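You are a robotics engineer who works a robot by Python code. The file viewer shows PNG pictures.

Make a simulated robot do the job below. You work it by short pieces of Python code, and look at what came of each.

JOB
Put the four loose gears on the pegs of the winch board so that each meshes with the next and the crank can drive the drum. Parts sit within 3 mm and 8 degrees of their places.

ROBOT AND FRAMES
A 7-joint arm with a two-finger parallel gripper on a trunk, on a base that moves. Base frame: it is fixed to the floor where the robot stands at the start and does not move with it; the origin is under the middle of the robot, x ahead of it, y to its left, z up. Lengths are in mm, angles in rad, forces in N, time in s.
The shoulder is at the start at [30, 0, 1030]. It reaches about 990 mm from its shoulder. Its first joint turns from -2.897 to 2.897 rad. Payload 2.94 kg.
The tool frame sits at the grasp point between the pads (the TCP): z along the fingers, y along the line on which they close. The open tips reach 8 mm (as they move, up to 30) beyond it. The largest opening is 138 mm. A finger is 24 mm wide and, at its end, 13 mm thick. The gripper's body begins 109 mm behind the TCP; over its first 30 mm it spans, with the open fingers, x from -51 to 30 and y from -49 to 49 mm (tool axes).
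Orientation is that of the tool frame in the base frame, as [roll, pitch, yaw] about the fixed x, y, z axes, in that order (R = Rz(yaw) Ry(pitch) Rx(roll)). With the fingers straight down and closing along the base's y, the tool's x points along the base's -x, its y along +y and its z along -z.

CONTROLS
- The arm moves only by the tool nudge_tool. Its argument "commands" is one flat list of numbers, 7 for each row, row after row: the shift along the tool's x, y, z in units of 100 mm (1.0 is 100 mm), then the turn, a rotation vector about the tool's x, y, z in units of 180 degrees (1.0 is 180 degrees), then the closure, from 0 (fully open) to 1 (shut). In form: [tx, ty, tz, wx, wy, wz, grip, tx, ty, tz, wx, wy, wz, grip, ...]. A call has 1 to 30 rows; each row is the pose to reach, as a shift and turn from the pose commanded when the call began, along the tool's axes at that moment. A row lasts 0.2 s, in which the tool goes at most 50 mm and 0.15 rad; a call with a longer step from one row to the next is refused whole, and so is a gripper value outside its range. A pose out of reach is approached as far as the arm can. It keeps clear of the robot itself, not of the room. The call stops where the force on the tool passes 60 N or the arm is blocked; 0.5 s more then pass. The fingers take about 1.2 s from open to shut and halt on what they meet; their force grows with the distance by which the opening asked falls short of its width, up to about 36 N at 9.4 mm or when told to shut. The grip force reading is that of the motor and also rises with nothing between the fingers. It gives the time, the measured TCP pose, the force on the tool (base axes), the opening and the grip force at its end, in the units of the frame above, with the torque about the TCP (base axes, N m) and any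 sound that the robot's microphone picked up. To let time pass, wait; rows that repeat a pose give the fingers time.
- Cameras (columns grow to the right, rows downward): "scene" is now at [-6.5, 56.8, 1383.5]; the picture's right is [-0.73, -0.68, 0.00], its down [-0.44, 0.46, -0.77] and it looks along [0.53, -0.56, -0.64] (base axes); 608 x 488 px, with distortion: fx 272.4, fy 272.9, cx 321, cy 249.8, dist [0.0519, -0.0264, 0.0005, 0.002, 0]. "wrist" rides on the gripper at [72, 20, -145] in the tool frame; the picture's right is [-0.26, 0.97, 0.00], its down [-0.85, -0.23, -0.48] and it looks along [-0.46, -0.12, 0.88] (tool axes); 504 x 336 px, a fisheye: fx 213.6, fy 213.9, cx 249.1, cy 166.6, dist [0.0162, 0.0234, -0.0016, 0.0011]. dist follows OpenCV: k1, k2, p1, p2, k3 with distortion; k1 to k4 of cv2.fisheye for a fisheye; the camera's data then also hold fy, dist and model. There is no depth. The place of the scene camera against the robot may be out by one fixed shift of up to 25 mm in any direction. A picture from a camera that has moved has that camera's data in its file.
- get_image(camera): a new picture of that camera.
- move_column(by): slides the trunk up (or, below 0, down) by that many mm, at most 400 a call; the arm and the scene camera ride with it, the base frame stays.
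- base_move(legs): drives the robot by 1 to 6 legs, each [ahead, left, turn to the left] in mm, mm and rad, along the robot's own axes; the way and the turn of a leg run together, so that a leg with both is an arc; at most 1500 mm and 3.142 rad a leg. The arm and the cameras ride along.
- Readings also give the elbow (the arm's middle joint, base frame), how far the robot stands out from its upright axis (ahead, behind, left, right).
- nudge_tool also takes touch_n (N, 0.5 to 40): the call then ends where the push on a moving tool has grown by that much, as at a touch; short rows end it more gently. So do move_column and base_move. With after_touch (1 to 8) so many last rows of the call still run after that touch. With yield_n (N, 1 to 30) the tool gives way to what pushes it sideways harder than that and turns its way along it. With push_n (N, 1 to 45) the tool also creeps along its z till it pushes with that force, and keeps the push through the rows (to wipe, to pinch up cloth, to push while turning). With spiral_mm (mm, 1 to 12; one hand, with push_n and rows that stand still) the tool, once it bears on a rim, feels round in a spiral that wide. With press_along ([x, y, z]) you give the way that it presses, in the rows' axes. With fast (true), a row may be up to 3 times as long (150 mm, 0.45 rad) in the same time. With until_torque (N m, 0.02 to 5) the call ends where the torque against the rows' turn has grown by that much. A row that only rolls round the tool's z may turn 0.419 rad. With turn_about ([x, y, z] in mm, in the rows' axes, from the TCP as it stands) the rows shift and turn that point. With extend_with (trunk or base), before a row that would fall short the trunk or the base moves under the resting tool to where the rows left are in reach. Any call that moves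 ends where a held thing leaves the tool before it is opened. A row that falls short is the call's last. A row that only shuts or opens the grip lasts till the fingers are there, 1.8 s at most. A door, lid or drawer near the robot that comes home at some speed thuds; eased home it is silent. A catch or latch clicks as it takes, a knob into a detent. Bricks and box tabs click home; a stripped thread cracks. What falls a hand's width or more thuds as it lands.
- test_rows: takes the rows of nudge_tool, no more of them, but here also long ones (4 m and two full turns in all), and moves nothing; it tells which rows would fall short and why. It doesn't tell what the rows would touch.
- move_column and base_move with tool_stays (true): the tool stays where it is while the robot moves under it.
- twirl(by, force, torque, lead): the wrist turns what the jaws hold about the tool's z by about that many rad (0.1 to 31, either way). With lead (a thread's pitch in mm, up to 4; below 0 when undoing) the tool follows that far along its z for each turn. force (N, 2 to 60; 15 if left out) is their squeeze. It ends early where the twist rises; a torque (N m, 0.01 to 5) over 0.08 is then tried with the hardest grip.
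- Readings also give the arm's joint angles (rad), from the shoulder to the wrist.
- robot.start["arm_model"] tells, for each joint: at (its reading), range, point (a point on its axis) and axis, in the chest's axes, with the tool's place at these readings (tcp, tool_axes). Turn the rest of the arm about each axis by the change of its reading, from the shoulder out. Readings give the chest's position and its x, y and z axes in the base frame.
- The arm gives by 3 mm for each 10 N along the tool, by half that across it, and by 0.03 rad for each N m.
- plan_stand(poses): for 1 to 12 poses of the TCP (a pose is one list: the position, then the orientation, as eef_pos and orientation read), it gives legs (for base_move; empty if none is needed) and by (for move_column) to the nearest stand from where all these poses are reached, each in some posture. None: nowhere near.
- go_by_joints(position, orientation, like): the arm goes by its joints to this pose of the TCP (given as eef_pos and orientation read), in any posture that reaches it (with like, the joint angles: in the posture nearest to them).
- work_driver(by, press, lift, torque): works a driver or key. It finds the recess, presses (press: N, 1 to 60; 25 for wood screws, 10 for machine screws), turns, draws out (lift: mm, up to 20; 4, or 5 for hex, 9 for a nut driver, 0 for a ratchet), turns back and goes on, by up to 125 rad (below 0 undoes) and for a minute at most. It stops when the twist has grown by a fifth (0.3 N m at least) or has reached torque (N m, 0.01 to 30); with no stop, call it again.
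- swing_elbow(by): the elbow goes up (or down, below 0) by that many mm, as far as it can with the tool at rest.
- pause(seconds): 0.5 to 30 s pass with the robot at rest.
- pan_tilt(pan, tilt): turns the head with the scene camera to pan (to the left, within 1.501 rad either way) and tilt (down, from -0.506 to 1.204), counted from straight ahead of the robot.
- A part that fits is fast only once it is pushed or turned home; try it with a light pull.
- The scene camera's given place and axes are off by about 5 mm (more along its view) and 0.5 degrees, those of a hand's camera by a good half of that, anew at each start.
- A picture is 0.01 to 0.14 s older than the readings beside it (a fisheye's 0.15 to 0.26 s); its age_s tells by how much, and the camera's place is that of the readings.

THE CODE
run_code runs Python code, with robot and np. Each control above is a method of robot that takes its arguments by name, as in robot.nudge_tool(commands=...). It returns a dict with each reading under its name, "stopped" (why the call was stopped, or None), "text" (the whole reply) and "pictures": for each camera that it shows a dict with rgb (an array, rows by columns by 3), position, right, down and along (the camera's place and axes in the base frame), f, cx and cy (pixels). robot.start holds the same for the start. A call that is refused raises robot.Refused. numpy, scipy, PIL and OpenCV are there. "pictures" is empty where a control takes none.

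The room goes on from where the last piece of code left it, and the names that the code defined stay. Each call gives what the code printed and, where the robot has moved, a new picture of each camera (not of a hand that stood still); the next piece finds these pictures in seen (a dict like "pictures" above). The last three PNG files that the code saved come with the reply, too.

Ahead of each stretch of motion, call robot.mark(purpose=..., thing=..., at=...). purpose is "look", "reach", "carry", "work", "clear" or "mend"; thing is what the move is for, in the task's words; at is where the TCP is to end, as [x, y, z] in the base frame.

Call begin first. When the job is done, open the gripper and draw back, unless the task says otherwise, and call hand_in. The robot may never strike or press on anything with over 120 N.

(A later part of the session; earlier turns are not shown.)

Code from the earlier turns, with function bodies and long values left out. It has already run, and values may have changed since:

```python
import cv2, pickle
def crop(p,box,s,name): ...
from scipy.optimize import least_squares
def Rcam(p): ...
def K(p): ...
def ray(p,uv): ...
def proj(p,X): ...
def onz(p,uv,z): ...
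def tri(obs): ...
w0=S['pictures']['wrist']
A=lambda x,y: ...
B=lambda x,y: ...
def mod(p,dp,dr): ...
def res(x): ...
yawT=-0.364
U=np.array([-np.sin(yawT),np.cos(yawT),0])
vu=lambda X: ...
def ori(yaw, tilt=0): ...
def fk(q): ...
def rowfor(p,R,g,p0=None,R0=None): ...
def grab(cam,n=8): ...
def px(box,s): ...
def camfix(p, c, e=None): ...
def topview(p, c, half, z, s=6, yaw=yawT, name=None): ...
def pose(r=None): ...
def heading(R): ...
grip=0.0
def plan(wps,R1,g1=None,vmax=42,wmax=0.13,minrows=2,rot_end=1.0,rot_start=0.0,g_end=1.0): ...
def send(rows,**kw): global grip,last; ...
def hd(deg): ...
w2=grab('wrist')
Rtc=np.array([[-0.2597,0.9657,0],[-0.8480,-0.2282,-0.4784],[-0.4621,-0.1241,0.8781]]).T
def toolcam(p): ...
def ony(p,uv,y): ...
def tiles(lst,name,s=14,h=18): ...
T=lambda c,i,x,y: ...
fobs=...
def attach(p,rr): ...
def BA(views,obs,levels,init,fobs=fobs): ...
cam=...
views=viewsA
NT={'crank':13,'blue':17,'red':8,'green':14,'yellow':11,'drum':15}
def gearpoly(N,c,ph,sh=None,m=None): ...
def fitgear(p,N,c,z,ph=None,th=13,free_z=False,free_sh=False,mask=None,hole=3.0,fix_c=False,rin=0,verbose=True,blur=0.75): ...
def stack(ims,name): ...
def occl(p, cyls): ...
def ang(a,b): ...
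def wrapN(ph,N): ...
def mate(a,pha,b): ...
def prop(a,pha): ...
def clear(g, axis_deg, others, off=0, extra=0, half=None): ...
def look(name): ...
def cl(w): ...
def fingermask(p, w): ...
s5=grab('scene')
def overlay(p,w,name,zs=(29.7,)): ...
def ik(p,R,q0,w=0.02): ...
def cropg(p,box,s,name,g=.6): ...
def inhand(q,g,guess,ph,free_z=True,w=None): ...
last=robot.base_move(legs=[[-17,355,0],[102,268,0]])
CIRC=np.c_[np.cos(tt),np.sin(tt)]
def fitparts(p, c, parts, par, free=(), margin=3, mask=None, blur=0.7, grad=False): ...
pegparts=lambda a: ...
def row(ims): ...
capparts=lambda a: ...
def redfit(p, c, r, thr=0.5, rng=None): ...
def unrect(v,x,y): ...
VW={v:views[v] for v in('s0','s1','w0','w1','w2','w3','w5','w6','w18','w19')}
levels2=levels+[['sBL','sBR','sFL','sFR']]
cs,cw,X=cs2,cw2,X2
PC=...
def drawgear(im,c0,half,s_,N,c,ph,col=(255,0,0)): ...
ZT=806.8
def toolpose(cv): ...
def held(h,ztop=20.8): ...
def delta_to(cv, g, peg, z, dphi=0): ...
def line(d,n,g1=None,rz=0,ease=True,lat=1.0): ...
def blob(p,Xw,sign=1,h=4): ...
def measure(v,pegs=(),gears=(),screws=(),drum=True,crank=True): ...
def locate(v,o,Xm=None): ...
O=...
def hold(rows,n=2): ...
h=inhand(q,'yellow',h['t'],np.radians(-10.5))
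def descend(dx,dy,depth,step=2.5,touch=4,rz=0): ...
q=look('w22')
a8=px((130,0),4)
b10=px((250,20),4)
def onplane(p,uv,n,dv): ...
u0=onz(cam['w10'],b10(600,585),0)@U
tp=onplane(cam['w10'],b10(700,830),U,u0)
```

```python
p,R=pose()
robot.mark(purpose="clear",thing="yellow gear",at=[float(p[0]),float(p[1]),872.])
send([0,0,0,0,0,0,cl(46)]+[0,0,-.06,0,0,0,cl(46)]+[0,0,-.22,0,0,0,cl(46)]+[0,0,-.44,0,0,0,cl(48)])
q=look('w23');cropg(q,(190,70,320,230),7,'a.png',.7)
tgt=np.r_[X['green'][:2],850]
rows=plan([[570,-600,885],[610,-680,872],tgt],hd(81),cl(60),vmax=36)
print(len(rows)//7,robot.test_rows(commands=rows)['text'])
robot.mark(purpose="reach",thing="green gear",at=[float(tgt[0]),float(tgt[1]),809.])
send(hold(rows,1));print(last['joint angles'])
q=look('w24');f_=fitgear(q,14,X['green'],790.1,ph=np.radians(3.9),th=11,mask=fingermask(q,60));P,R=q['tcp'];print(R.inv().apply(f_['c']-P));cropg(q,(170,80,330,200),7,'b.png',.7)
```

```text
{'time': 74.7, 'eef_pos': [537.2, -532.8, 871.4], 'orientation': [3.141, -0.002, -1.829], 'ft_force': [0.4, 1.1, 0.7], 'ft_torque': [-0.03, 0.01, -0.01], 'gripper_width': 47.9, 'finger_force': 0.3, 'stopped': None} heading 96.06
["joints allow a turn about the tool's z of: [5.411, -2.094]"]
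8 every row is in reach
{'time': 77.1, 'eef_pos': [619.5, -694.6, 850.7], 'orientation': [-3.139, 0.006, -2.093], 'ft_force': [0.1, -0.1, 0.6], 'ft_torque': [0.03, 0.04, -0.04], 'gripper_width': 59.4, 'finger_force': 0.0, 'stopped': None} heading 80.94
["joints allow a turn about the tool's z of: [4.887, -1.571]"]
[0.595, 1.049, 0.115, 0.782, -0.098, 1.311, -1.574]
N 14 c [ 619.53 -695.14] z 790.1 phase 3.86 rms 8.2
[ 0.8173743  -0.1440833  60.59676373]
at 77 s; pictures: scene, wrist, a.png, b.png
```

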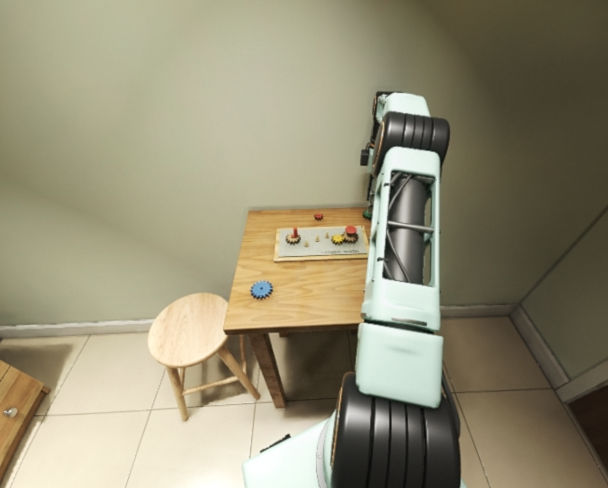

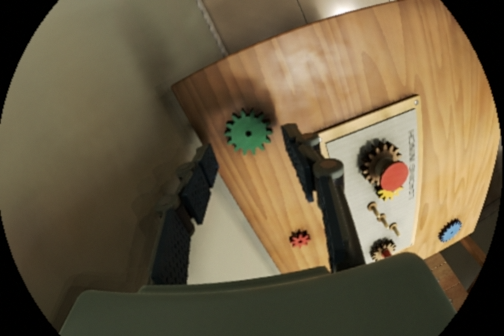

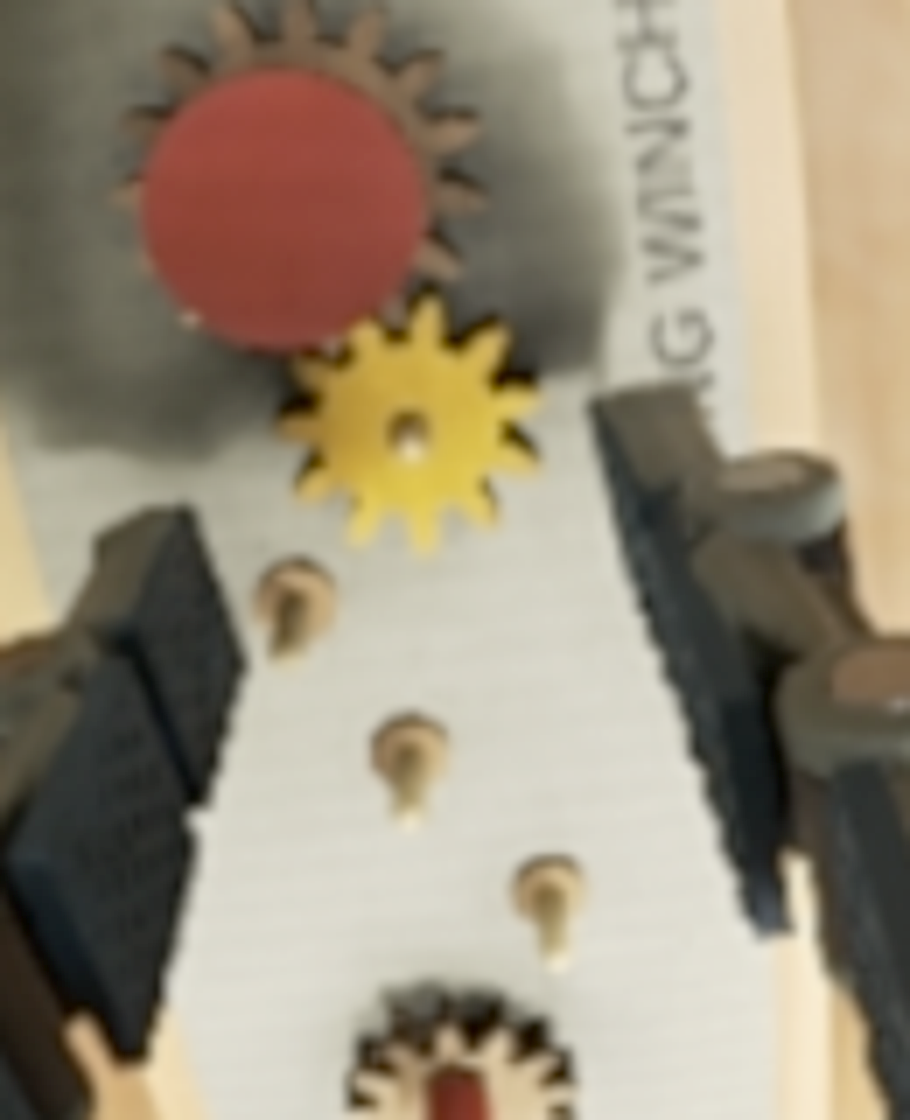

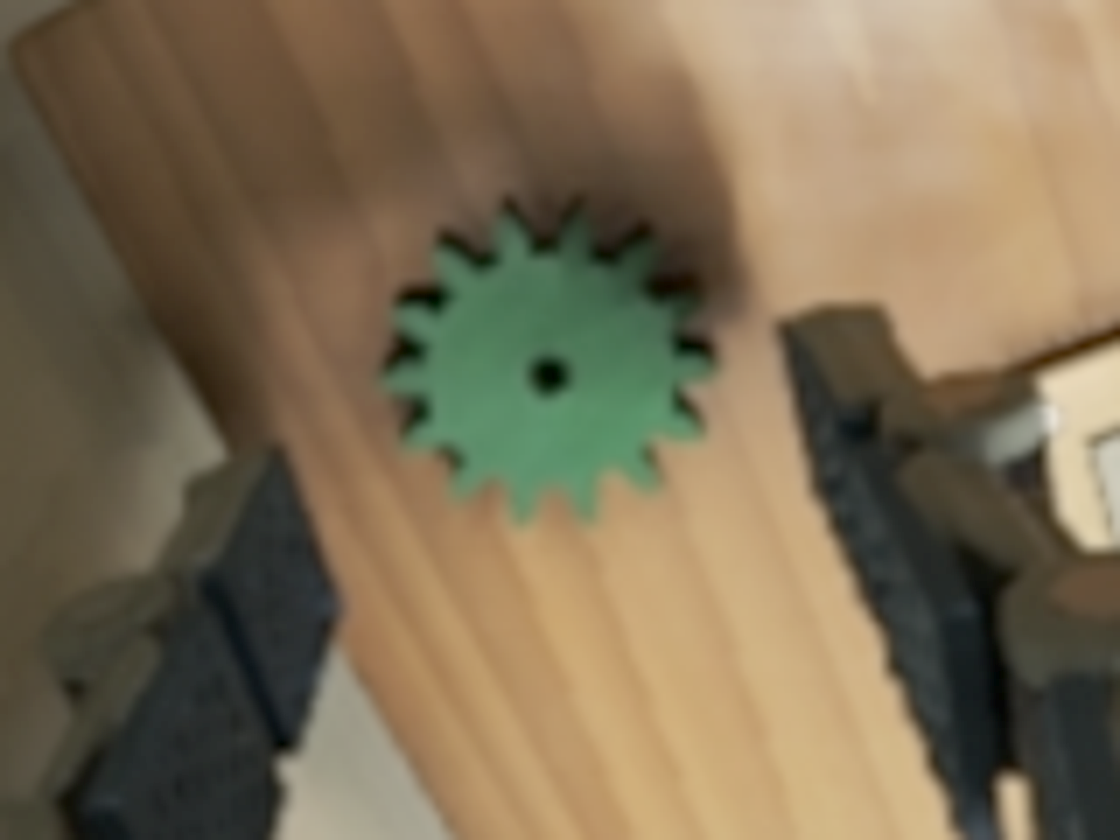

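```python
send(line([.5,-.1,30],3,g1=cl(55)))
descend(0,0,18,step=2,touch=3)
q=look('w25');h=inhand(q,'green',[0,0,20],np.radians(3.9));print(q['fk']);cropg(q,(170,80,330,200),7,'a.png',.7)
```

```text
{'time': 78.6, 'eef_pos': [618.7, -696.4, 819.2], 'orientation': [-3.139, 0.006, -2.093], 'ft_force': [-0.1, -0.2, 0.8], 'ft_torque': [0.03, 0.01, 0.03], 'gripper_width': 55.2, 'finger_force': 0.0, 'stopped': None} heading 80.94
["joints allow a turn about the tool's z of: [4.887, -1.571]"]
{'time': 80.6, 'eef_pos': [617.8, -696.5, 808.8], 'orientation': [-3.141, 0.006, -2.093], 'ft_force': [1.0, 0.0, 0.0], 'ft_torque': [0.05, -0.02, 0.0], 'gripper_width': 55.2, 'finger_force': 0.1, 'stopped': "stopped in row 7: the force on the tool changed by as much as was asked; the commanded pose now lies on the row's line, as far along as the tool got"} heading 80.94
["joints allow a turn about the tool's z of: [4.887, -1.571]", "stopped in row 7: the force on the tool changed by as much as was asked; the commanded pose now lies on the row's line, as far along as the tool got"]
in hand [-0.02  0.03 19.58] tooth vs tool y -12.75 phase 3.9 px [248.13 151.01]
[ 618.43788548 -696.16889984  810.71221613]
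at 81 s; pictures: scene, wrist, a.png
```

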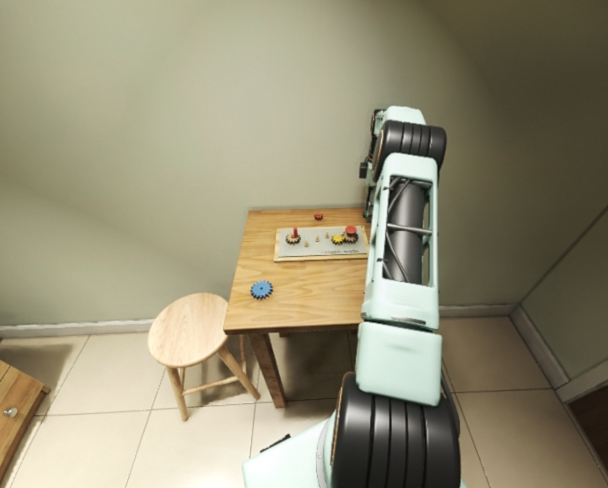

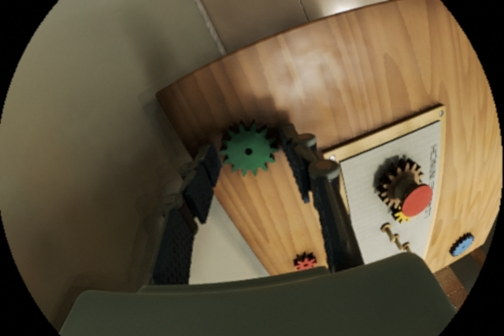

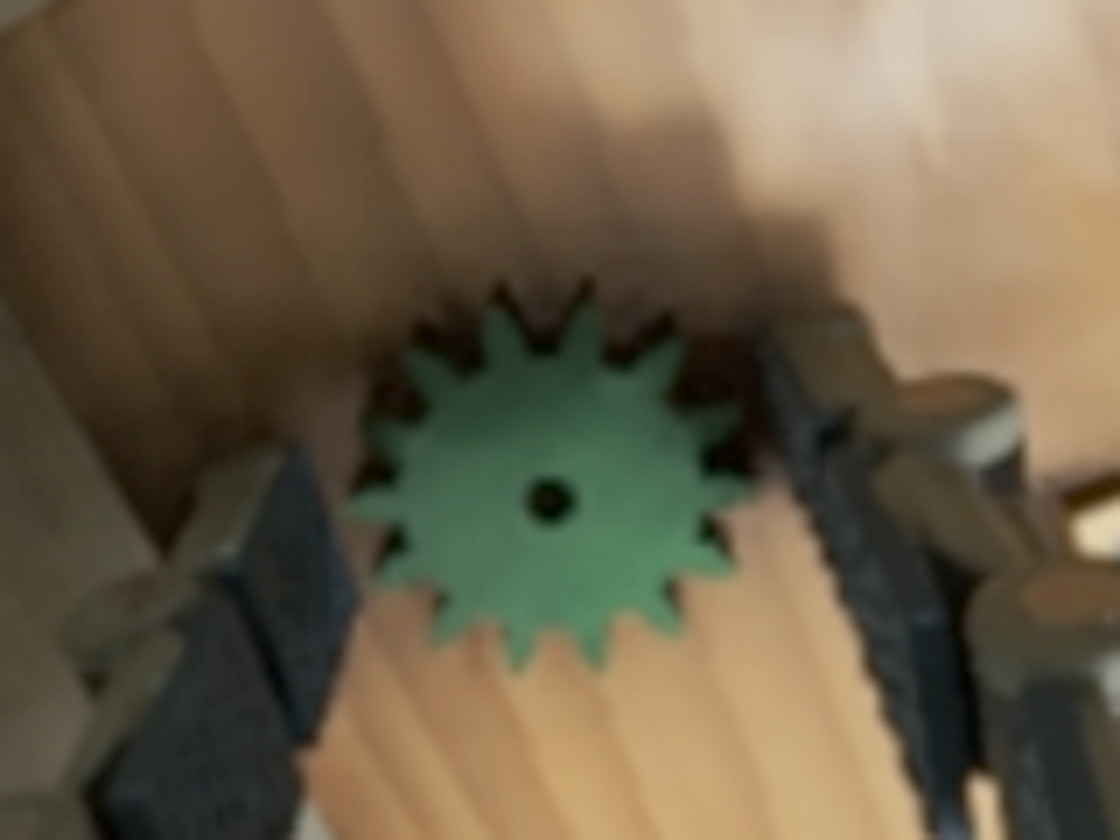

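```python
send([0,0,-.005,0,0,0,cl(49)]+[0,0,-.006,0,0,0,cl(42.8)]*3)
q=look('w26');h=inhand(q,'green',[0,0,20],np.radians(3.9));cropg(q,(170,80,330,200),7,'a.png',.7)
o,ims=measure('w23',('p1','p2','p3'),('green','red'),('sBR','sFR'));q=locate('w23',o)
mk=occl(q,[(X['drumtop'],18.5,X['drumtop'][2]-4,X['drumtop'][2]),(X['p4'],3.5,ZT,ZT+8)])
fyy=fitgear(q,11,np.r_[PC['yellow'],ZT],ZT,ph=np.radians(-10),th=10,mask=mk,rin=5)
fyz=fitgear(q,11,np.r_[PC['yellow'],ZT],ZT,ph=np.radians(-10),th=10,mask=mk,rin=5,free_z=True)
fd=fitgear(q,15,X['drumtop'],ZT,ph=np.radians(-5),th=11,mask=mk,rin=17,hole=.1)
print(PC['yellow'],'from yellow',prop('yellow',fyy['ph']));print('from crank',prop('crank',np.radians(-7.1)))
stack([row([fyy['vis'],fd['vis']])],'b.png')
```

```text
{'time': 81.8, 'eef_pos': [618.3, -696.8, 809.1], 'orientation': [-3.141, 0.005, -2.093], 'ft_force': [0.0, 0.5, 0.1], 'ft_torque': [0.01, 0.0, 0.0], 'gripper_width': 47.2, 'finger_force': 14.0, 'stopped': None} heading 80.94
['mean force: [-0.21, -0.22, 0.25]', "joints allow a turn about the tool's z of: [4.887, -1.571]"]
in hand [-0.7  -0.19 21.52] tooth vs tool y -12.81 phase 3.84 px [248.09 150.81]
N 13 c [ 594.29 -413.4 ] z 807.0 phase -7.19 rms 13.5
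pose corr [ 0.78 -0.14  0.24] [ 0.0014 -0.0001  0.0007] {'p1': [-0.1, -0.0], 'p2': [-0.0, 0.2], 'p3': [0.0, 0.4], 'green': [0.2, 0.1], 'red': [0.3, 0.1], 'sBR': [-0.4, -0.1], 'sFR': [0.0, -0.0], 'drumtop': [0.0, -0.4], 'crank': [-0.0, -0.0]}
N 11 c [ 537.4  -534.21] z 806.8 phase -9.7 rms 14.7
N 11 c [ 537.01 -534.96] z 809.42 phase -9.73 rms 14.6
N 15 c [ 532.66 -572.79] z 806.8 phase -4.04 rms 14.9
[ 537.39076424 -533.72624945] from yellow {'crank': -3.2, 'blue': 7.8, 'red': 4.9, 'green': 9.1, 'yellow': -9.7, 'drum': -5.0}
from crank {'crank': -7.1, 'blue': -10.4, 'red': -1.5, 'green': 12.7, 'yellow': -14.3, 'drum': -1.6}
at 82 s; pictures: scene, wrist, a.png, b.png
```

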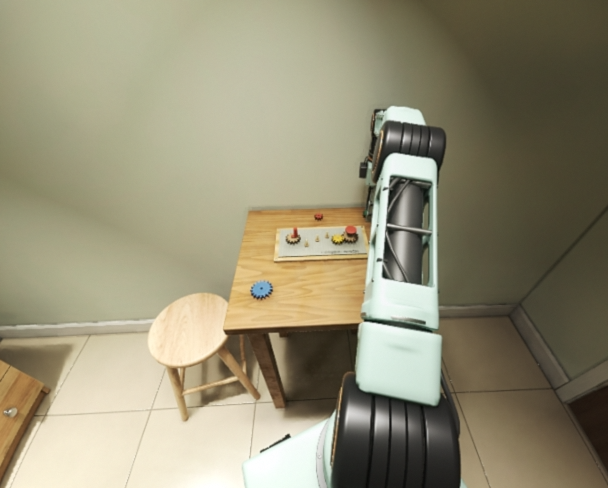

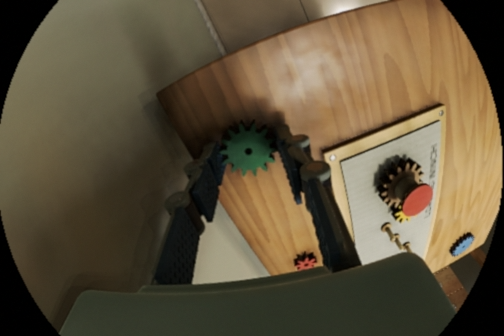

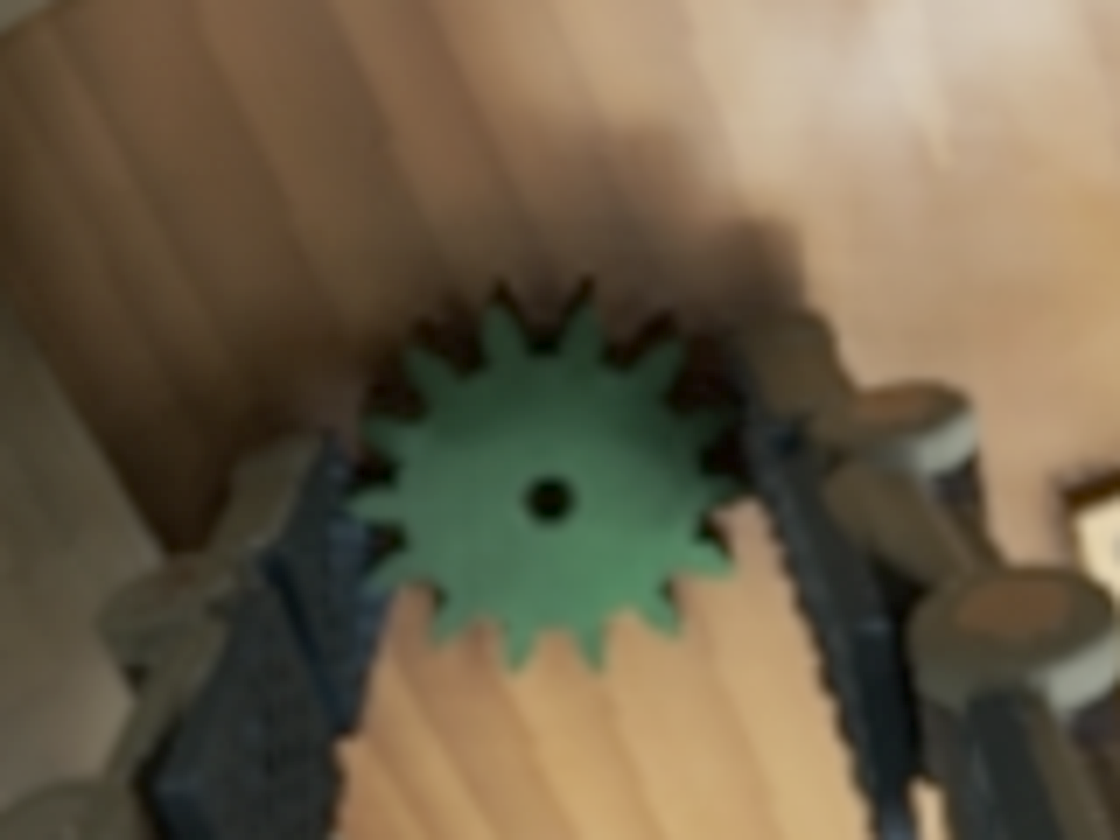

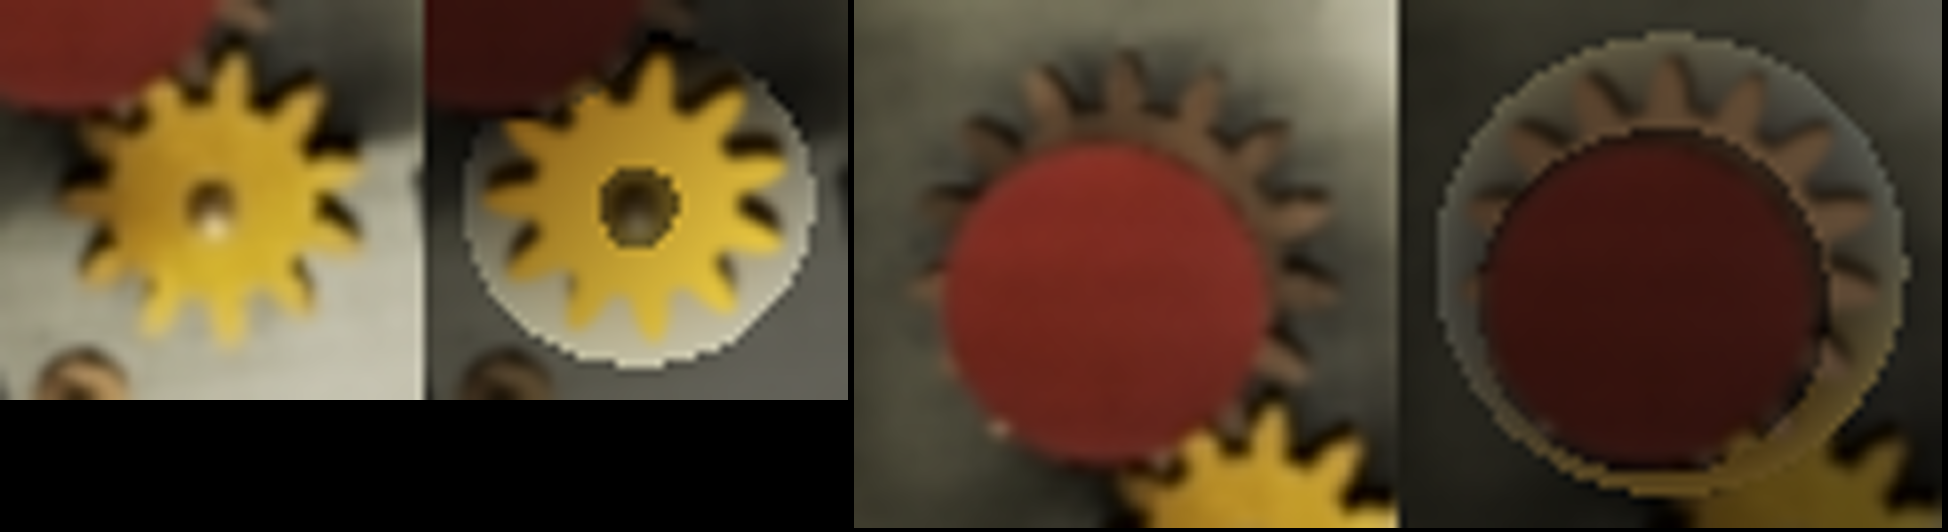

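```python
PC['yellow']=np.array([537.35,-534.15])
p,R=pose();tgt=np.r_[X['p3'][:2],854]
rows=plan([p+[-1,1,28],[600,-640,872],[577,-545,872],tgt],hd(61.4),vmax=30,rot_start=.2,rot_end=.85)
print(len(rows)//7,robot.test_rows(commands=rows)['text'])
robot.mark(purpose="carry",thing="green gear",at=[float(tgt[0]),float(tgt[1]),827.])
send(hold(rows,2))
q=look('w27');h=inhand(q,'green',h['t'],np.radians(10));cropg(q,(170,60,340,240),6,'a.png',.7)
```

```text
11 every row is in reach
{'time': 84.5, 'eef_pos': [571.4, -511.9, 856.5], 'orientation': [3.138, -0.005, -2.431], 'ft_force': [0.7, 0.2, 0.3], 'ft_torque': [0.03, -0.01, -0.01], 'gripper_width': 47.2, 'finger_force': 13.6, 'stopped': None} heading 61.57
['mean force: [0.17, -0.15, -0.21]', "joints allow a turn about the tool's z of: [4.712, -2.618]"]
in hand [-0.67 -0.13 22.57] tooth vs tool y 12.63 phase 9.91 px [248.17 150.23]
at 85 s; pictures: scene, wrist, a.png
```

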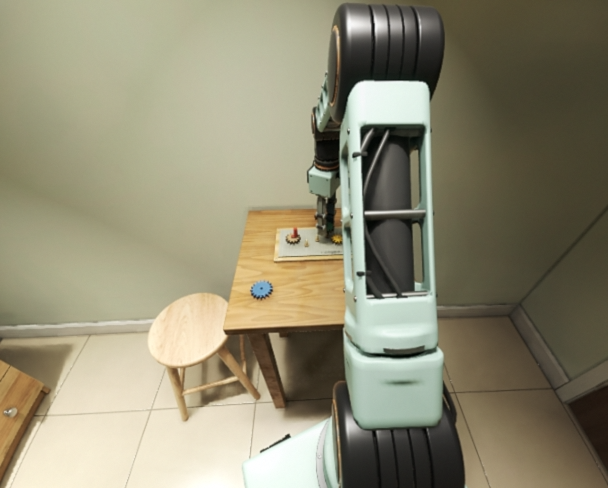

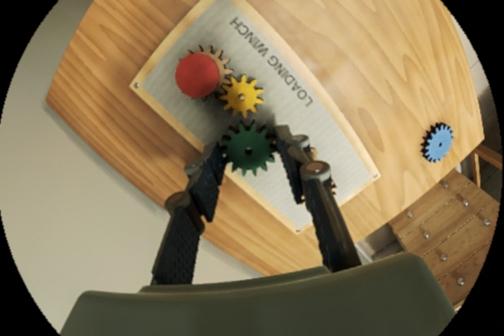

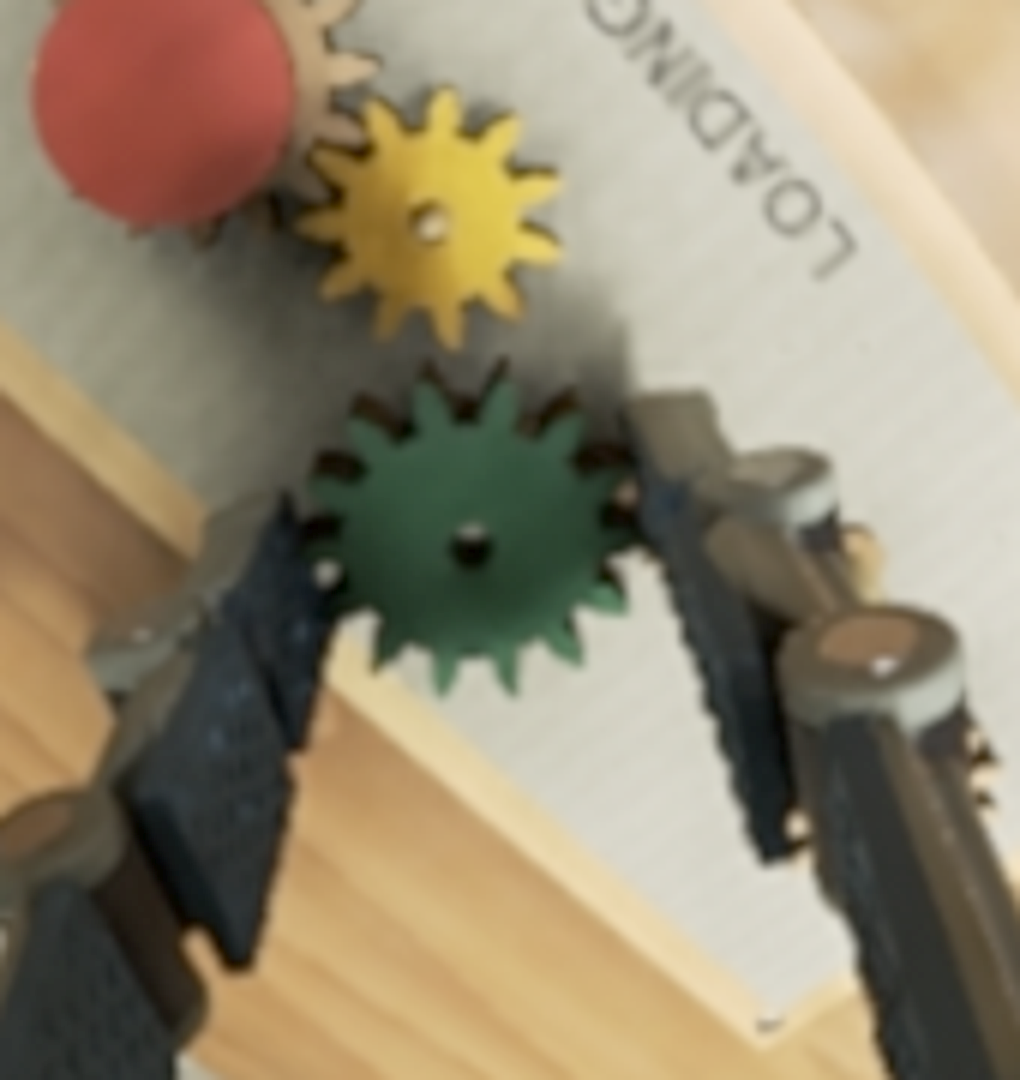

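```python
X['Y']=np.r_[537.4,-534.2,ZT]
def seated(v,g,key,ph,extra=[]):
    p=cam[v];mk0=occl(p,[(X['drumtop'],18.5,X['drumtop'][2]-4,X['drumtop'][2]),(X[key],3.5,ZT,ZT+8)]+extra)
    f_=fitgear(p,NT[g],X[key],ZT,ph=np.radians(ph),th=10,mask=mk0,rin=5);return (v,key,proj(p,f_['c'])),f_
for it in range(2):
    o,ims=measure('w27',(),('blue',),('sBR','sBL','sFL'),crank=False);oy,fyy=seated('w27','yellow','Y',-9.7);o.append(oy);q=locate('w27',o)
print(toolpose(q)[0],np.degrees(heading(toolpose(q)[1])-yawT))
for v in('w23','w5','w18'):
    f_=fitparts(cam[v],X['p3'],pegparts,[6.3,3,2.4,14,5],margin=2);print(v,f_['c'].round(2))
print(X['p3'])
for zt_ in(20,21,22):print(zt_,held(h,zt_).round(2),delta_to(q,held(h,zt_),X['p3'][:2],854).round(2))
print('from yellow',prop('yellow',fyy['ph']),np.degrees(h['ph']))
```

```text
N 11 c [ 538.7  -534.28] z 806.8 phase -9.5 rms 12.6
pose corr [-1.7   0.83  1.68] [-0.0027 -0.0029 -0.004 ] {'blue': [-1.2, -0.5], 'sBR': [-0.4, -0.2], 'sBL': [-1.5, 2.2], 'sFL': [0.6, 0.2], 'drumtop': [1.4, 0.4], 'Y': [0.0, -0.6]}
N 11 c [ 537.86 -534.03] z 806.8 phase -9.68 rms 12.8
pose corr [-1.72  0.85  1.75] [-0.0028 -0.003  -0.004 ] {'blue': [-1.2, -0.5], 'sBR': [-0.4, -0.2], 'sBL': [-1.5, 3.1], 'sFL': [0.5, 0.2], 'drumtop': [1.4, 0.4], 'Y': [0.0, -0.5]}
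[ 570.20737767 -511.66082588  858.36676231] 61.3418501916195
w23 [ 570.33 -514.71  794.41]
w5 [ 570.86 -514.04  794.41]
w18 [ 570.71 -514.43  794.41]
[ 570.56744514 -514.29865994  794.40667284]
20 [ 0.42  0.21 20.  ] [ 0.86 -2.43  4.37]
21 [-1.0e-02  9.0e-02  2.1e+01] [ 1.29 -2.31  4.37]
22 [-0.45 -0.03 22.  ] [ 1.72 -2.19  4.38]
from yellow {'crank': -4.2, 'blue': 8.5, 'red': 3.3, 'green': 10.0, 'yellow': -9.7, 'drum': -5.0} 9.909780175305166
at 85 s; pictures: none, as the robot has not moved
```

```python
def marks(p,keys,Xm,meas={},name='a.png',hh=10,s_=12):
    ims=[]
    for k in keys:
        u,v=proj(p,Xm[k]);iu,iv=int(round(u)),int(round(v));hk=hh if k[0]=='s' else 28;sk=s_ if k[0]=='s' else 8
        a=cv2.resize(p['rgb'][iv-hk:iv+hk+1,iu-hk:iu+hk+1],None,fx=sk,fy=sk,interpolation=cv2.INTER_CUBIC)
        f=lambda u,v:(int((u-iu+hk+.5)*sk),int((v-iv+hk+.5)*sk))
        cv2.drawMarker(a,f(u,v),(0,0,255),cv2.MARKER_CROSS,10)
        if k in meas:cv2.drawMarker(a,f(*meas[k]),(0,255,0),cv2.MARKER_TILTED_CROSS,10)
        if k=='drumtop':
            for uv in proj(p,np.c_[Xm[k][:2]+CIRC*17.3,np.full(36,Xm[k][2])]):cv2.circle(a,f(*uv),1,(0,0,255),-1)
        ims.append(a)
    return row(ims)
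m_={a[1]:a[2] for a in o}
stack([marks(q,['sBR','sBL','sFL'],X,m_),marks(q,['drumtop','Y','blue'],X,m_)],'a.png')
```

```text
at 85 s; pictures: a.png
```

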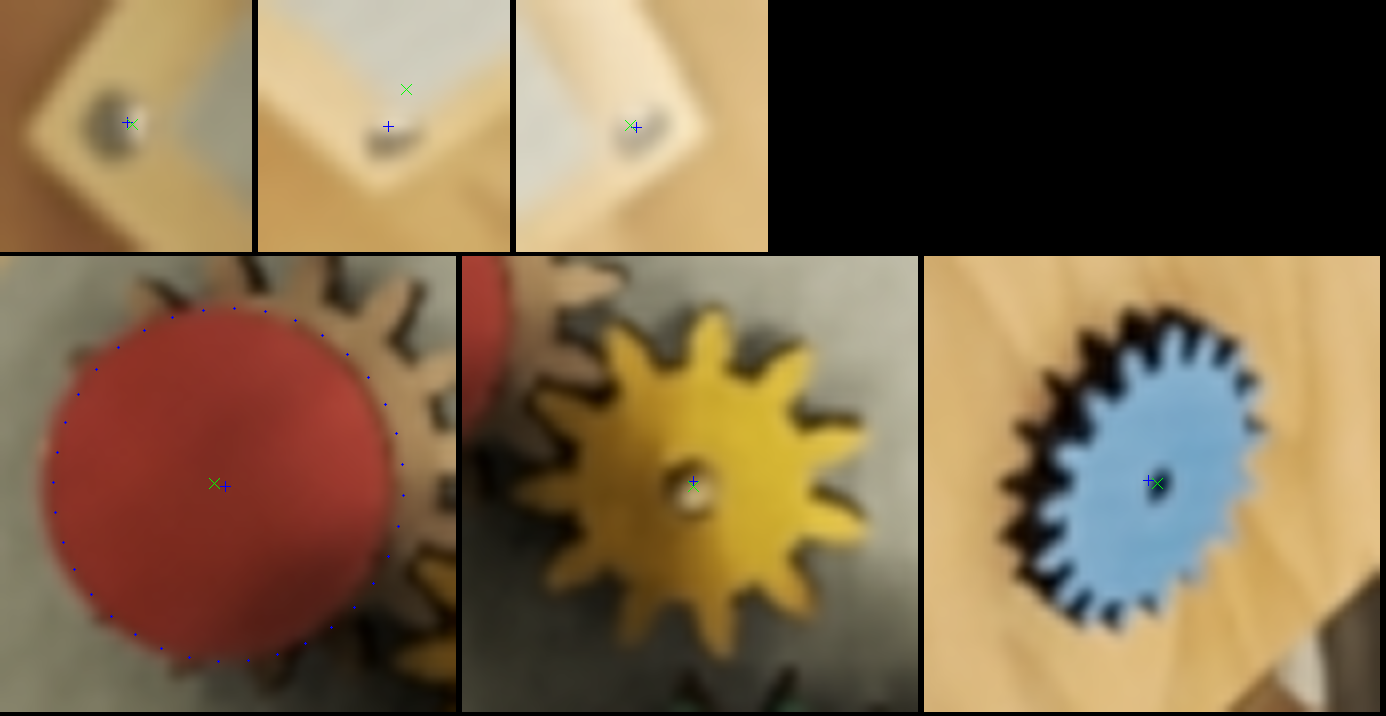

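```python
def fromtile(p,k,x,y,hk=10,sk=12):
    u,v=proj(p,X[k]);return np.array([round(u)-hk-.5+x/sk,round(v)-hk-.5+y/sk])
o27=[a for a in o if a[1][0]!='s']+[('w27','sBR',fromtile(q,'sBR',115,126)),('w27','sBL',fromtile(q,'sBL',393-258,138)),('w27','sFL',fromtile(q,'sFL',638-516,131))]
O=[a for a in O if not(a[0]=='w20' and a[1][0]=='s')]
o21=measure('w21',('p1','p2'),('green','red','blue'))[0];o23=measure('w23',('p1','p2','p3'),('green','red'))[0]+[seated('w23','yellow','Y',-9.7)[0]]
o24=measure('w24',(),('green','red','blue'),crank=False)[0]
O3=O+o21+o23+o24+o27
for v in('w21','w23','w24','w27'):VW[v]=views[v]
import inspect
def BA2(views,obs,levels,init,sp=1.5,sr=.002):
    nm=sorted({o[1] for o in obs});vn=list(views);zn=['h','o']
    ob={v:[o for o in obs if o[0]==v] for v in vn};uvs={v:np.array([a[2] for a in ob[v]]) for v in vn}
    sg={v:np.array([[.7 if (v[0]=='s' or a[1].startswith(('tab','board'))) else .5 if a[1][0]=='s' else .2] for a in ob[v]]) for v in vn}
    q=dict(w0);q['position']=np.array([72.,20,-145]);q['right'],q['down'],q['along']=Rtc.T
    def unpack(x):
        cs=x[:9];cw=x[9:15];Z=dict(zip(zn,x[15:17]));x=x[17:];E=x[:6*len(vn)].reshape(-1,6);X=x[6*len(vn):].reshape(-1,3)
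        return cs,cw,Z,E,dict(zip(nm,X)),{v:camfix(views[v],cs if v[0]=='s' else cw,E[i]) for i,v in enumerate(vn)}
    def res(x):
        cs,cw,Z,E,X,cam=unpack(x);r=[]
        for v in vn:r+=list(((np.atleast_2d(proj(cam[v],[X[a[1]] for a in ob[v]]))-uvs[v])/sg[v]).ravel())
        for L in levels: r+=[(X[a][2]-X[L[0]][2])/.2 for a in L[1:]]
        r+=list(cs/np.array([4,4,6,.007,.007,.007,14,14,14]))+list(cw/np.array([2,2,5,.005,.005,.005]))
        r+=list((E/np.array([sp]*3+[sr]*3)).ravel())
        r+=list(((proj(camfix(q,cw),[[o[2][0],o[2][1]*o[0]/2,Z[o[1]]] for o in fobs])-np.array([o[3] for o in fobs]))/.5).ravel());r.append(Z['o']-8)
        return np.array(r)
    x0=np.r_[cs,cw,27,8,np.zeros(6*len(vn)),np.array([init[k] for k in nm],float).ravel()]
    f=least_squares(res,x0,loss='soft_l1',x_scale='jac',max_nfev=60);return f,unpack(f.x)
f,(cs2,cw2,Z2,E2,X2,cam2)=BA2(VW,O3,levels2+[['crank','Y']],X);print(f.cost,cw2.round(4),Z2);print(dict(zip(VW,E2[:,:3].round(1).tolist())))
for k in('p1','p2','p3','p4','Y','drumtop','crank','green','red','blue'):print(k,X2[k].round(2))
for v,k,uv in O3:
    e=proj(cam2[v],X2[k])-uv
    if v=='w27' or (np.abs(e).max()>.4 and v[0]=='w'):print(v,k,e.round(2))
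print([np.linalg.norm((X2[a]-X2[b])[:2]).round(2) for a,b in(('crank','p1'),('p1','p2'),('p2','p3'),('p3','Y'),('Y','drumtop'))])
```

```text
N 13 c [ 595.06 -412.93] z 807.0 phase -7.0 rms 13.4
N 13 c [ 595.19 -412.82] z 807.0 phase -7.19 rms 12.8
N 11 c [ 537.39 -534.21] z 806.8 phase -9.71 rms 14.9
40.18649442467458 [ 2.9010e-01 -1.0966e+00  8.5582e+00 -2.8000e-03 -8.0000e-04 -4.4000e-03] {'h': np.float64(28.001084954527567), 'o': np.float64(7.682689325362613)}
{'s0': [-0.5, 0.3, 0.1], 's1': [0.4, -0.4, -0.2], 'w0': [-0.4, 0.5, 0.3], 'w1': [1.2, -0.2, -0.1], 'w2': [-0.6, -0.7, -0.1], 'w3': [0.5, 0.8, 0.1], 'w5': [-0.7, -0.7, -0.4], 'w6': [0.3, 0.5, 0.6], 'w18': [0.5, 0.3, 0.0], 'w19': [-0.6, -0.9, -0.5], 'w20': [-0.0, 0.4, 3.5], 'w21': [0.9, -0.6, 0.6], 'w23': [0.9, -0.5, 0.0], 'w24': [-0.7, 0.6, -1.4], 'w27': [-0.8, 0.3, -1.1]}
p1 [ 561.39 -444.15  794.56]
p2 [ 568.68 -481.5   794.54]
p3 [ 570.47 -515.11  794.53]
p4 [ 537.47 -534.73  794.62]
Y [ 537.72 -534.31  806.59]
drumtop [ 532.71 -572.95  830.54]
crank [ 595.48 -413.33  806.63]
green [ 618.54 -694.8   790.23]
red [ 677.41 -533.33  790.29]
blue [ 463.29 -279.94  790.27]
w0 tabBL [-0.43  0.01]
w1 tabFL [-0.31 -0.48]
w19 sBL [0.49 0.05]
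w19 sFL [-0.13 -0.43]
w6 sBR [ 0.07 -0.5 ]
w5 drumtop [-0.11  0.77]
w23 drumtop [-0.5  -0.92]
w27 blue [-0.02 -0.03]
w27 drumtop [0.18 0.11]
w27 Y [-0.1  -0.14]
w27 sBR [-0.29 -0.27]
w27 sBL [-0.28  0.22]
w27 sFL [0.2  0.37]
[np.float64(45.96), np.float64(38.06), np.float64(33.66), np.float64(37.96), np.float64(38.96)]
at 85 s; pictures: none, as the robot has not moved
```

```python
cs,cw=cs2,cw2;X.update(X2);cam.update(cam2);tc=toolcam(w2);ZT=806.6;O=O3
PC={'crank':X['crank'][:2],'blue':X['p1'][:2],'red':X['p2'][:2],'green':X['p3'][:2],'yellow':X['Y'][:2],'drum':X['drumtop'][:2]}
def locate(v,o,Xm=None):
    Xm=X if Xm is None else Xm;base=views[v];Pw=np.array([Xm[k] for _,k,_ in o]);uv=np.array([a[2] for a in o]);sg=np.array([[.45 if a[1]=='drumtop' or a[1][0]=='s' else .2] for a in o])
    def rs(e): return np.r_[((proj(camfix(base,cw,e),Pw)-uv)/sg).ravel(),e/np.array([2,2,2,.002,.002,.002])]
    f=least_squares(rs,np.zeros(6),x_scale=[1,1,1,.002,.002,.002]);cam[v]=camfix(base,cw,f.x)
    print('pose corr',f.x[:3].round(2),f.x[3:].round(4),{a[1]:(proj(cam[v],Xm[a[1]])-a[2]).round(1).tolist() for a in o});return cam[v]
for v in('w25','w26'):
    cam[v]=camfix(views[v],cw);o=measure(v,(),('green','blue'),crank=False)[0];qq=locate(v,o);P,R=toolpose(qq);print(v,R.inv().apply(X['green']-P).round(2))
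cam['w22']=camfix(views['w22'],cw);o=measure('w22',('p1','p2'),('green','red'),crank=False)[0];qq=locate('w22',o);P,R=toolpose(qq);print('w22',P,R.inv().apply(X['Y']-P).round(2))
q=cam['w27'];h=inhand(q|{'tcp':toolpose(q)},'green',h['t'],h['ph'])
for zt_ in(20,21,22):print(zt_,held(h,zt_).round(2),delta_to(q,held(h,zt_),PC['green'],854).round(2))
oy,fyy=seated('w27','yellow','Y',-9.7);print('from yellow',prop('yellow',fyy['ph']),'from crank',prop('crank',np.radians(-7.1)))
```

```text
pose corr [1.01 1.89 0.13] [0.0002 0.0002 0.0004] {'green': [0.0, -0.0], 'blue': [0.0, -0.0], 'drumtop': [-0.2, 0.2]}
w25 [ 0.46  0.06 18.71]
pose corr [ 0.62  2.35 -0.3 ] [ 0.001   0.0007 -0.0008] {'green': [0.0, -0.1], 'blue': [0.0, -0.0], 'drumtop': [-0.3, 0.4]}
w26 [ 0.67  0.02 18.59]
pose corr [0.71 0.1  0.32] [-0.0006  0.0007 -0.0014] {'p1': [-0.0, -0.1], 'p2': [0.1, 0.0], 'green': [0.0, -0.1], 'red': [-0.0, 0.0], 'drumtop': [-0.5, 0.7]}
w22 [ 537.58287153 -533.21795974  827.95886027] [ 0.95 -0.44 21.37]
in hand [-0.8  -0.35 23.09] tooth vs tool y 12.77 phase 10.0 px [248.1  150.24]
20 [ 0.5   0.08 20.  ] [ 1.67 -2.71  1.42]
21 [ 0.06 -0.05 21.  ] [ 2.1  -2.59  1.42]
22 [-0.37 -0.17 22.  ] [ 2.53 -2.47  1.42]
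N 11 c [ 537.86 -534.22] z 806.6 phase -9.62 rms 12.6
from yellow {'crank': -3.0, 'blue': 7.6, 'red': 4.9, 'green': 9.1, 'yellow': -9.6, 'drum': -5.6} from crank {'crank': -7.1, 'blue': -10.5, 'red': -1.7, 'green': 12.8, 'yellow': -14.4, 'drum': -2.1}
at 85 s; pictures: none, as the robot has not moved
```

```python
g=np.array([.7,.05,19.2]);d=delta_to(q,g,PC['green'],850);print(d)
send(hold(line(d,2)))
q=look('w28')
def loc2(v,seats,gears=(),pegs=(),crank=False,drum=True):
    for it in range(2):
        o=measure(v,pegs,gears,crank=crank,drum=drum)[0];F={}
        for g_,key,ph in seats:
            oy,F[g_]=seated(v,g_,key,ph);o.append(oy)
        q=locate(v,o)
    return q,o,F
q,o,F=loc2('w28',[('yellow','Y',-9.6)],('blue',));d=delta_to(q,g,PC['green'],850);print(toolpose(q)[0],d)
h=inhand(q|{'tcp':toolpose(q)},'green',h['t'],h['ph'])
if np.hypot(*d[:2])<1.2:
    descend(d[0],d[1],30);q=look('w29');cropg(q,(170,60,340,240),6,'a.png',.7);print(q['fk'])
```

```text
[ 1.45380255 -2.69413333  5.4161226 ]
{'time': 85.4, 'eef_pos': [571.7, -516.5, 848.7], 'orientation': [3.138, -0.005, -2.431], 'ft_force': [-0.1, -0.3, 0.6], 'ft_torque': [0.02, 0.04, -0.03], 'gripper_width': 47.2, 'finger_force': 14.1, 'stopped': None} heading 61.57
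['mean force: [-0.25, -0.42, -0.21]', "joints allow a turn about the tool's z of: [4.712, -2.618]"]
N 11 c [ 538.18 -535.16] z 806.6 phase -9.52 rms 13.0
pose corr [-0.51  0.73  0.85] [0.0006 0.0003 0.0001] {'blue': [0.0, 0.0], 'drumtop': [0.2, 0.2], 'Y': [-0.0, -0.1]}
N 11 c [ 537.74 -534.26] z 806.6 phase -9.49 rms 13.3
pose corr [-0.51  0.72  0.92] [0.0007 0.0003 0.0002] {'blue': [0.0, 0.0], 'drumtop': [0.2, 0.2], 'Y': [-0.0, -0.1]}
[ 571.13889378 -515.64880793  849.62512759] [-0.6793501   0.66721757 -0.3752617 ]
in hand [-0.89 -0.39 23.22] tooth vs tool y 12.83 phase 10.13 px [248.09 150.28]
{'time': 88.1, 'eef_pos': [571.1, -514.4, 827.0], 'orientation': [3.138, -0.005, -2.431], 'ft_force': [-0.4, -0.7, 0.0], 'ft_torque': [-0.02, 0.02, 0.0], 'gripper_width': 47.2, 'finger_force': 13.8, 'stopped': "stopped in row 11: the force on the tool changed by as much as was asked; the commanded pose now lies on the row's line, as far along as the tool got"} heading 61.57
["joints allow a turn about the tool's z of: [4.712, -2.618]", "stopped in row 11: the force on the tool changed by as much as was asked; the commanded pose now lies on the row's line, as far along as the tool got"]
[ 571.16218502 -515.63330558  828.18666511]
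at 88 s; pictures: scene, wrist, a.png
```

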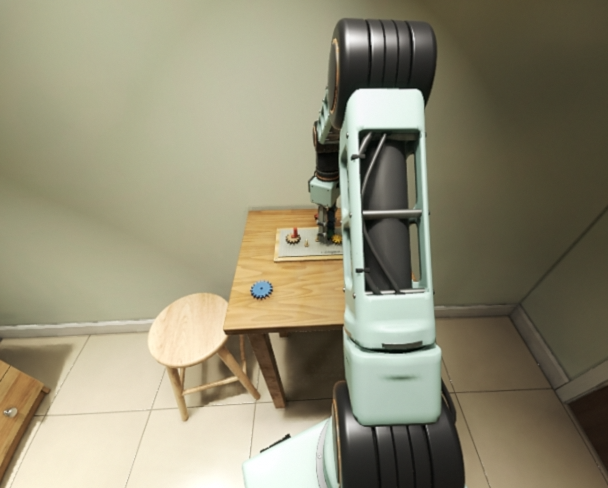

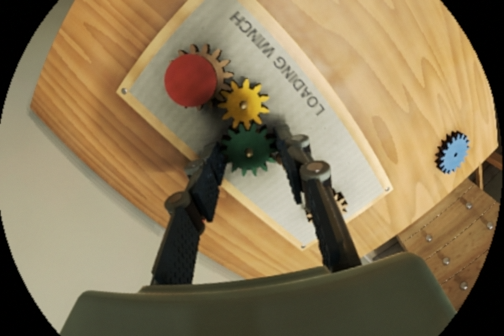

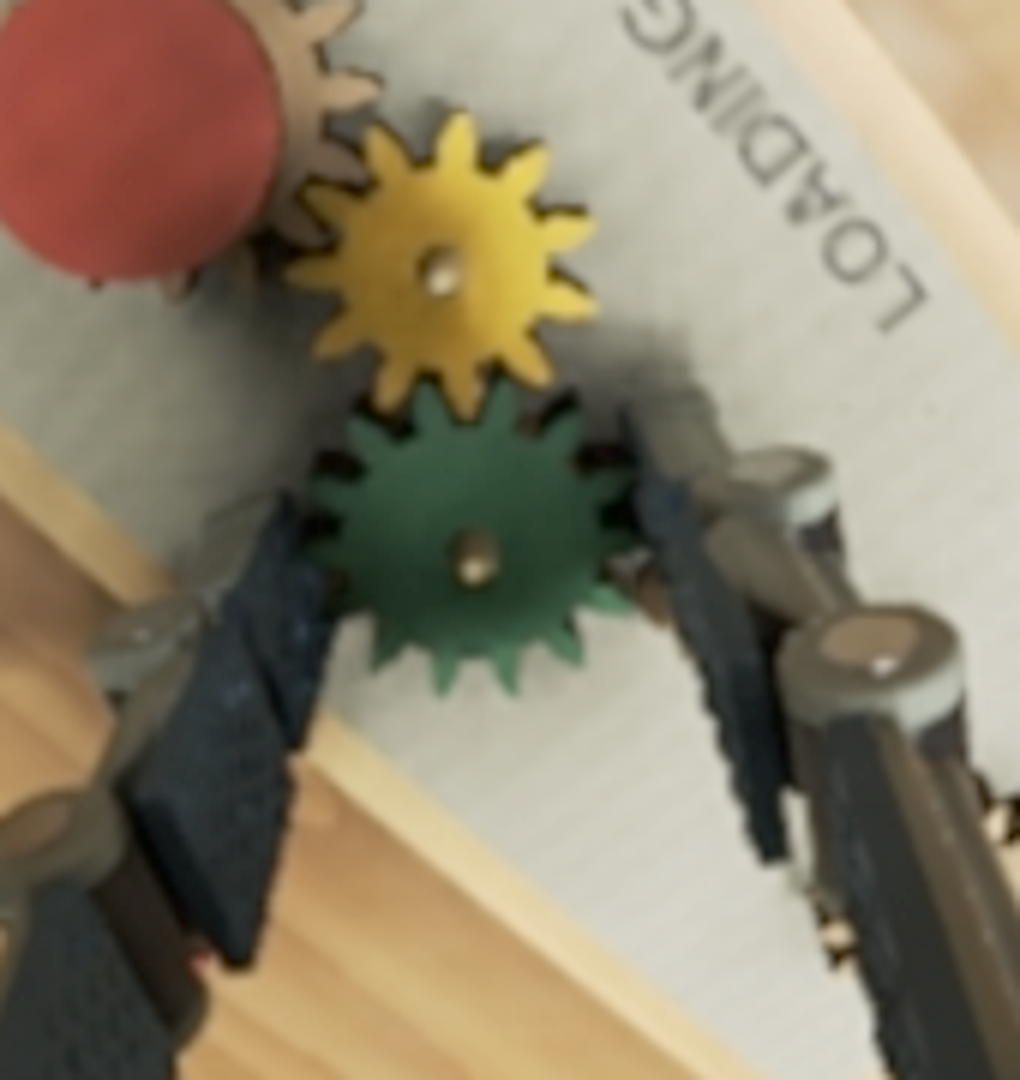

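```python
p,R=pose()
robot.mark(purpose="clear",thing="green gear",at=[float(p[0]),float(p[1]),860.])
send([0,0,0,0,0,0,cl(54)]+[0,0,-.06,0,0,0,cl(54)]+[0,0,-.20,0,0,0,cl(54)]+[0,0,-.34,0,0,0,cl(54)])
q=look('w30');cropg(q,(170,60,340,240),6,'a.png',.7)
ha=yawT+np.radians(96.5);Hd=np.array([np.cos(ha),np.sin(ha),0])
tgt=np.r_[X['red'][:2],840]+2.5*Hd
rows=plan([[625,-523,864],[668,-530,854],tgt],hd(96.5),cl(40),vmax=32,rot_end=.9)
print(len(rows)//7,robot.test_rows(commands=rows)['text'])
robot.mark(purpose="reach",thing="red gear",at=[float(tgt[0]),float(tgt[1]),811.])
send(hold(rows,2));print(last['joint angles'])
q=look('w31');f_=fitgear(q,8,X['red'],790.2,ph=np.radians(-16),th=11,mask=fingermask(q,40));P,R=q['tcp'];print(R.inv().apply(f_['c']-P));cropg(q,(170,80,330,200),7,'b.png',.7)
```

```text
{'time': 89.8, 'eef_pos': [571.1, -513.9, 863.1], 'orientation': [3.138, -0.003, -2.431], 'ft_force': [0.8, -0.3, 0.0], 'ft_torque': [0.0, -0.01, 0.0], 'gripper_width': 54.3, 'finger_force': 0.1, 'stopped': None} heading 61.57
["joints allow a turn about the tool's z of: [4.712, -2.618]"]
7 every row is in reach
{'time': 91.7, 'eef_pos': [678.4, -532.4, 837.5], 'orientation': [3.138, -0.005, -1.825], 'ft_force': [-0.4, -0.3, -0.3], 'ft_torque': [0.05, -0.02, 0.01], 'gripper_width': 40.0, 'finger_force': 0.0, 'stopped': None} heading 96.29
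['mean force: [0.34, -0.23, -0.35]', "joints allow a turn about the tool's z of: [4.887, -1.571]"]
[0.37, 1.009, 0.19, 0.904, -0.175, 1.246, -1.543]
N 8 c [ 677.49 -534.02] z 790.2 phase -16.2 rms 11.6
[ 1.56416149  0.3000327  47.30979536]
at 92 s; pictures: scene, wrist, a.png, b.png
```

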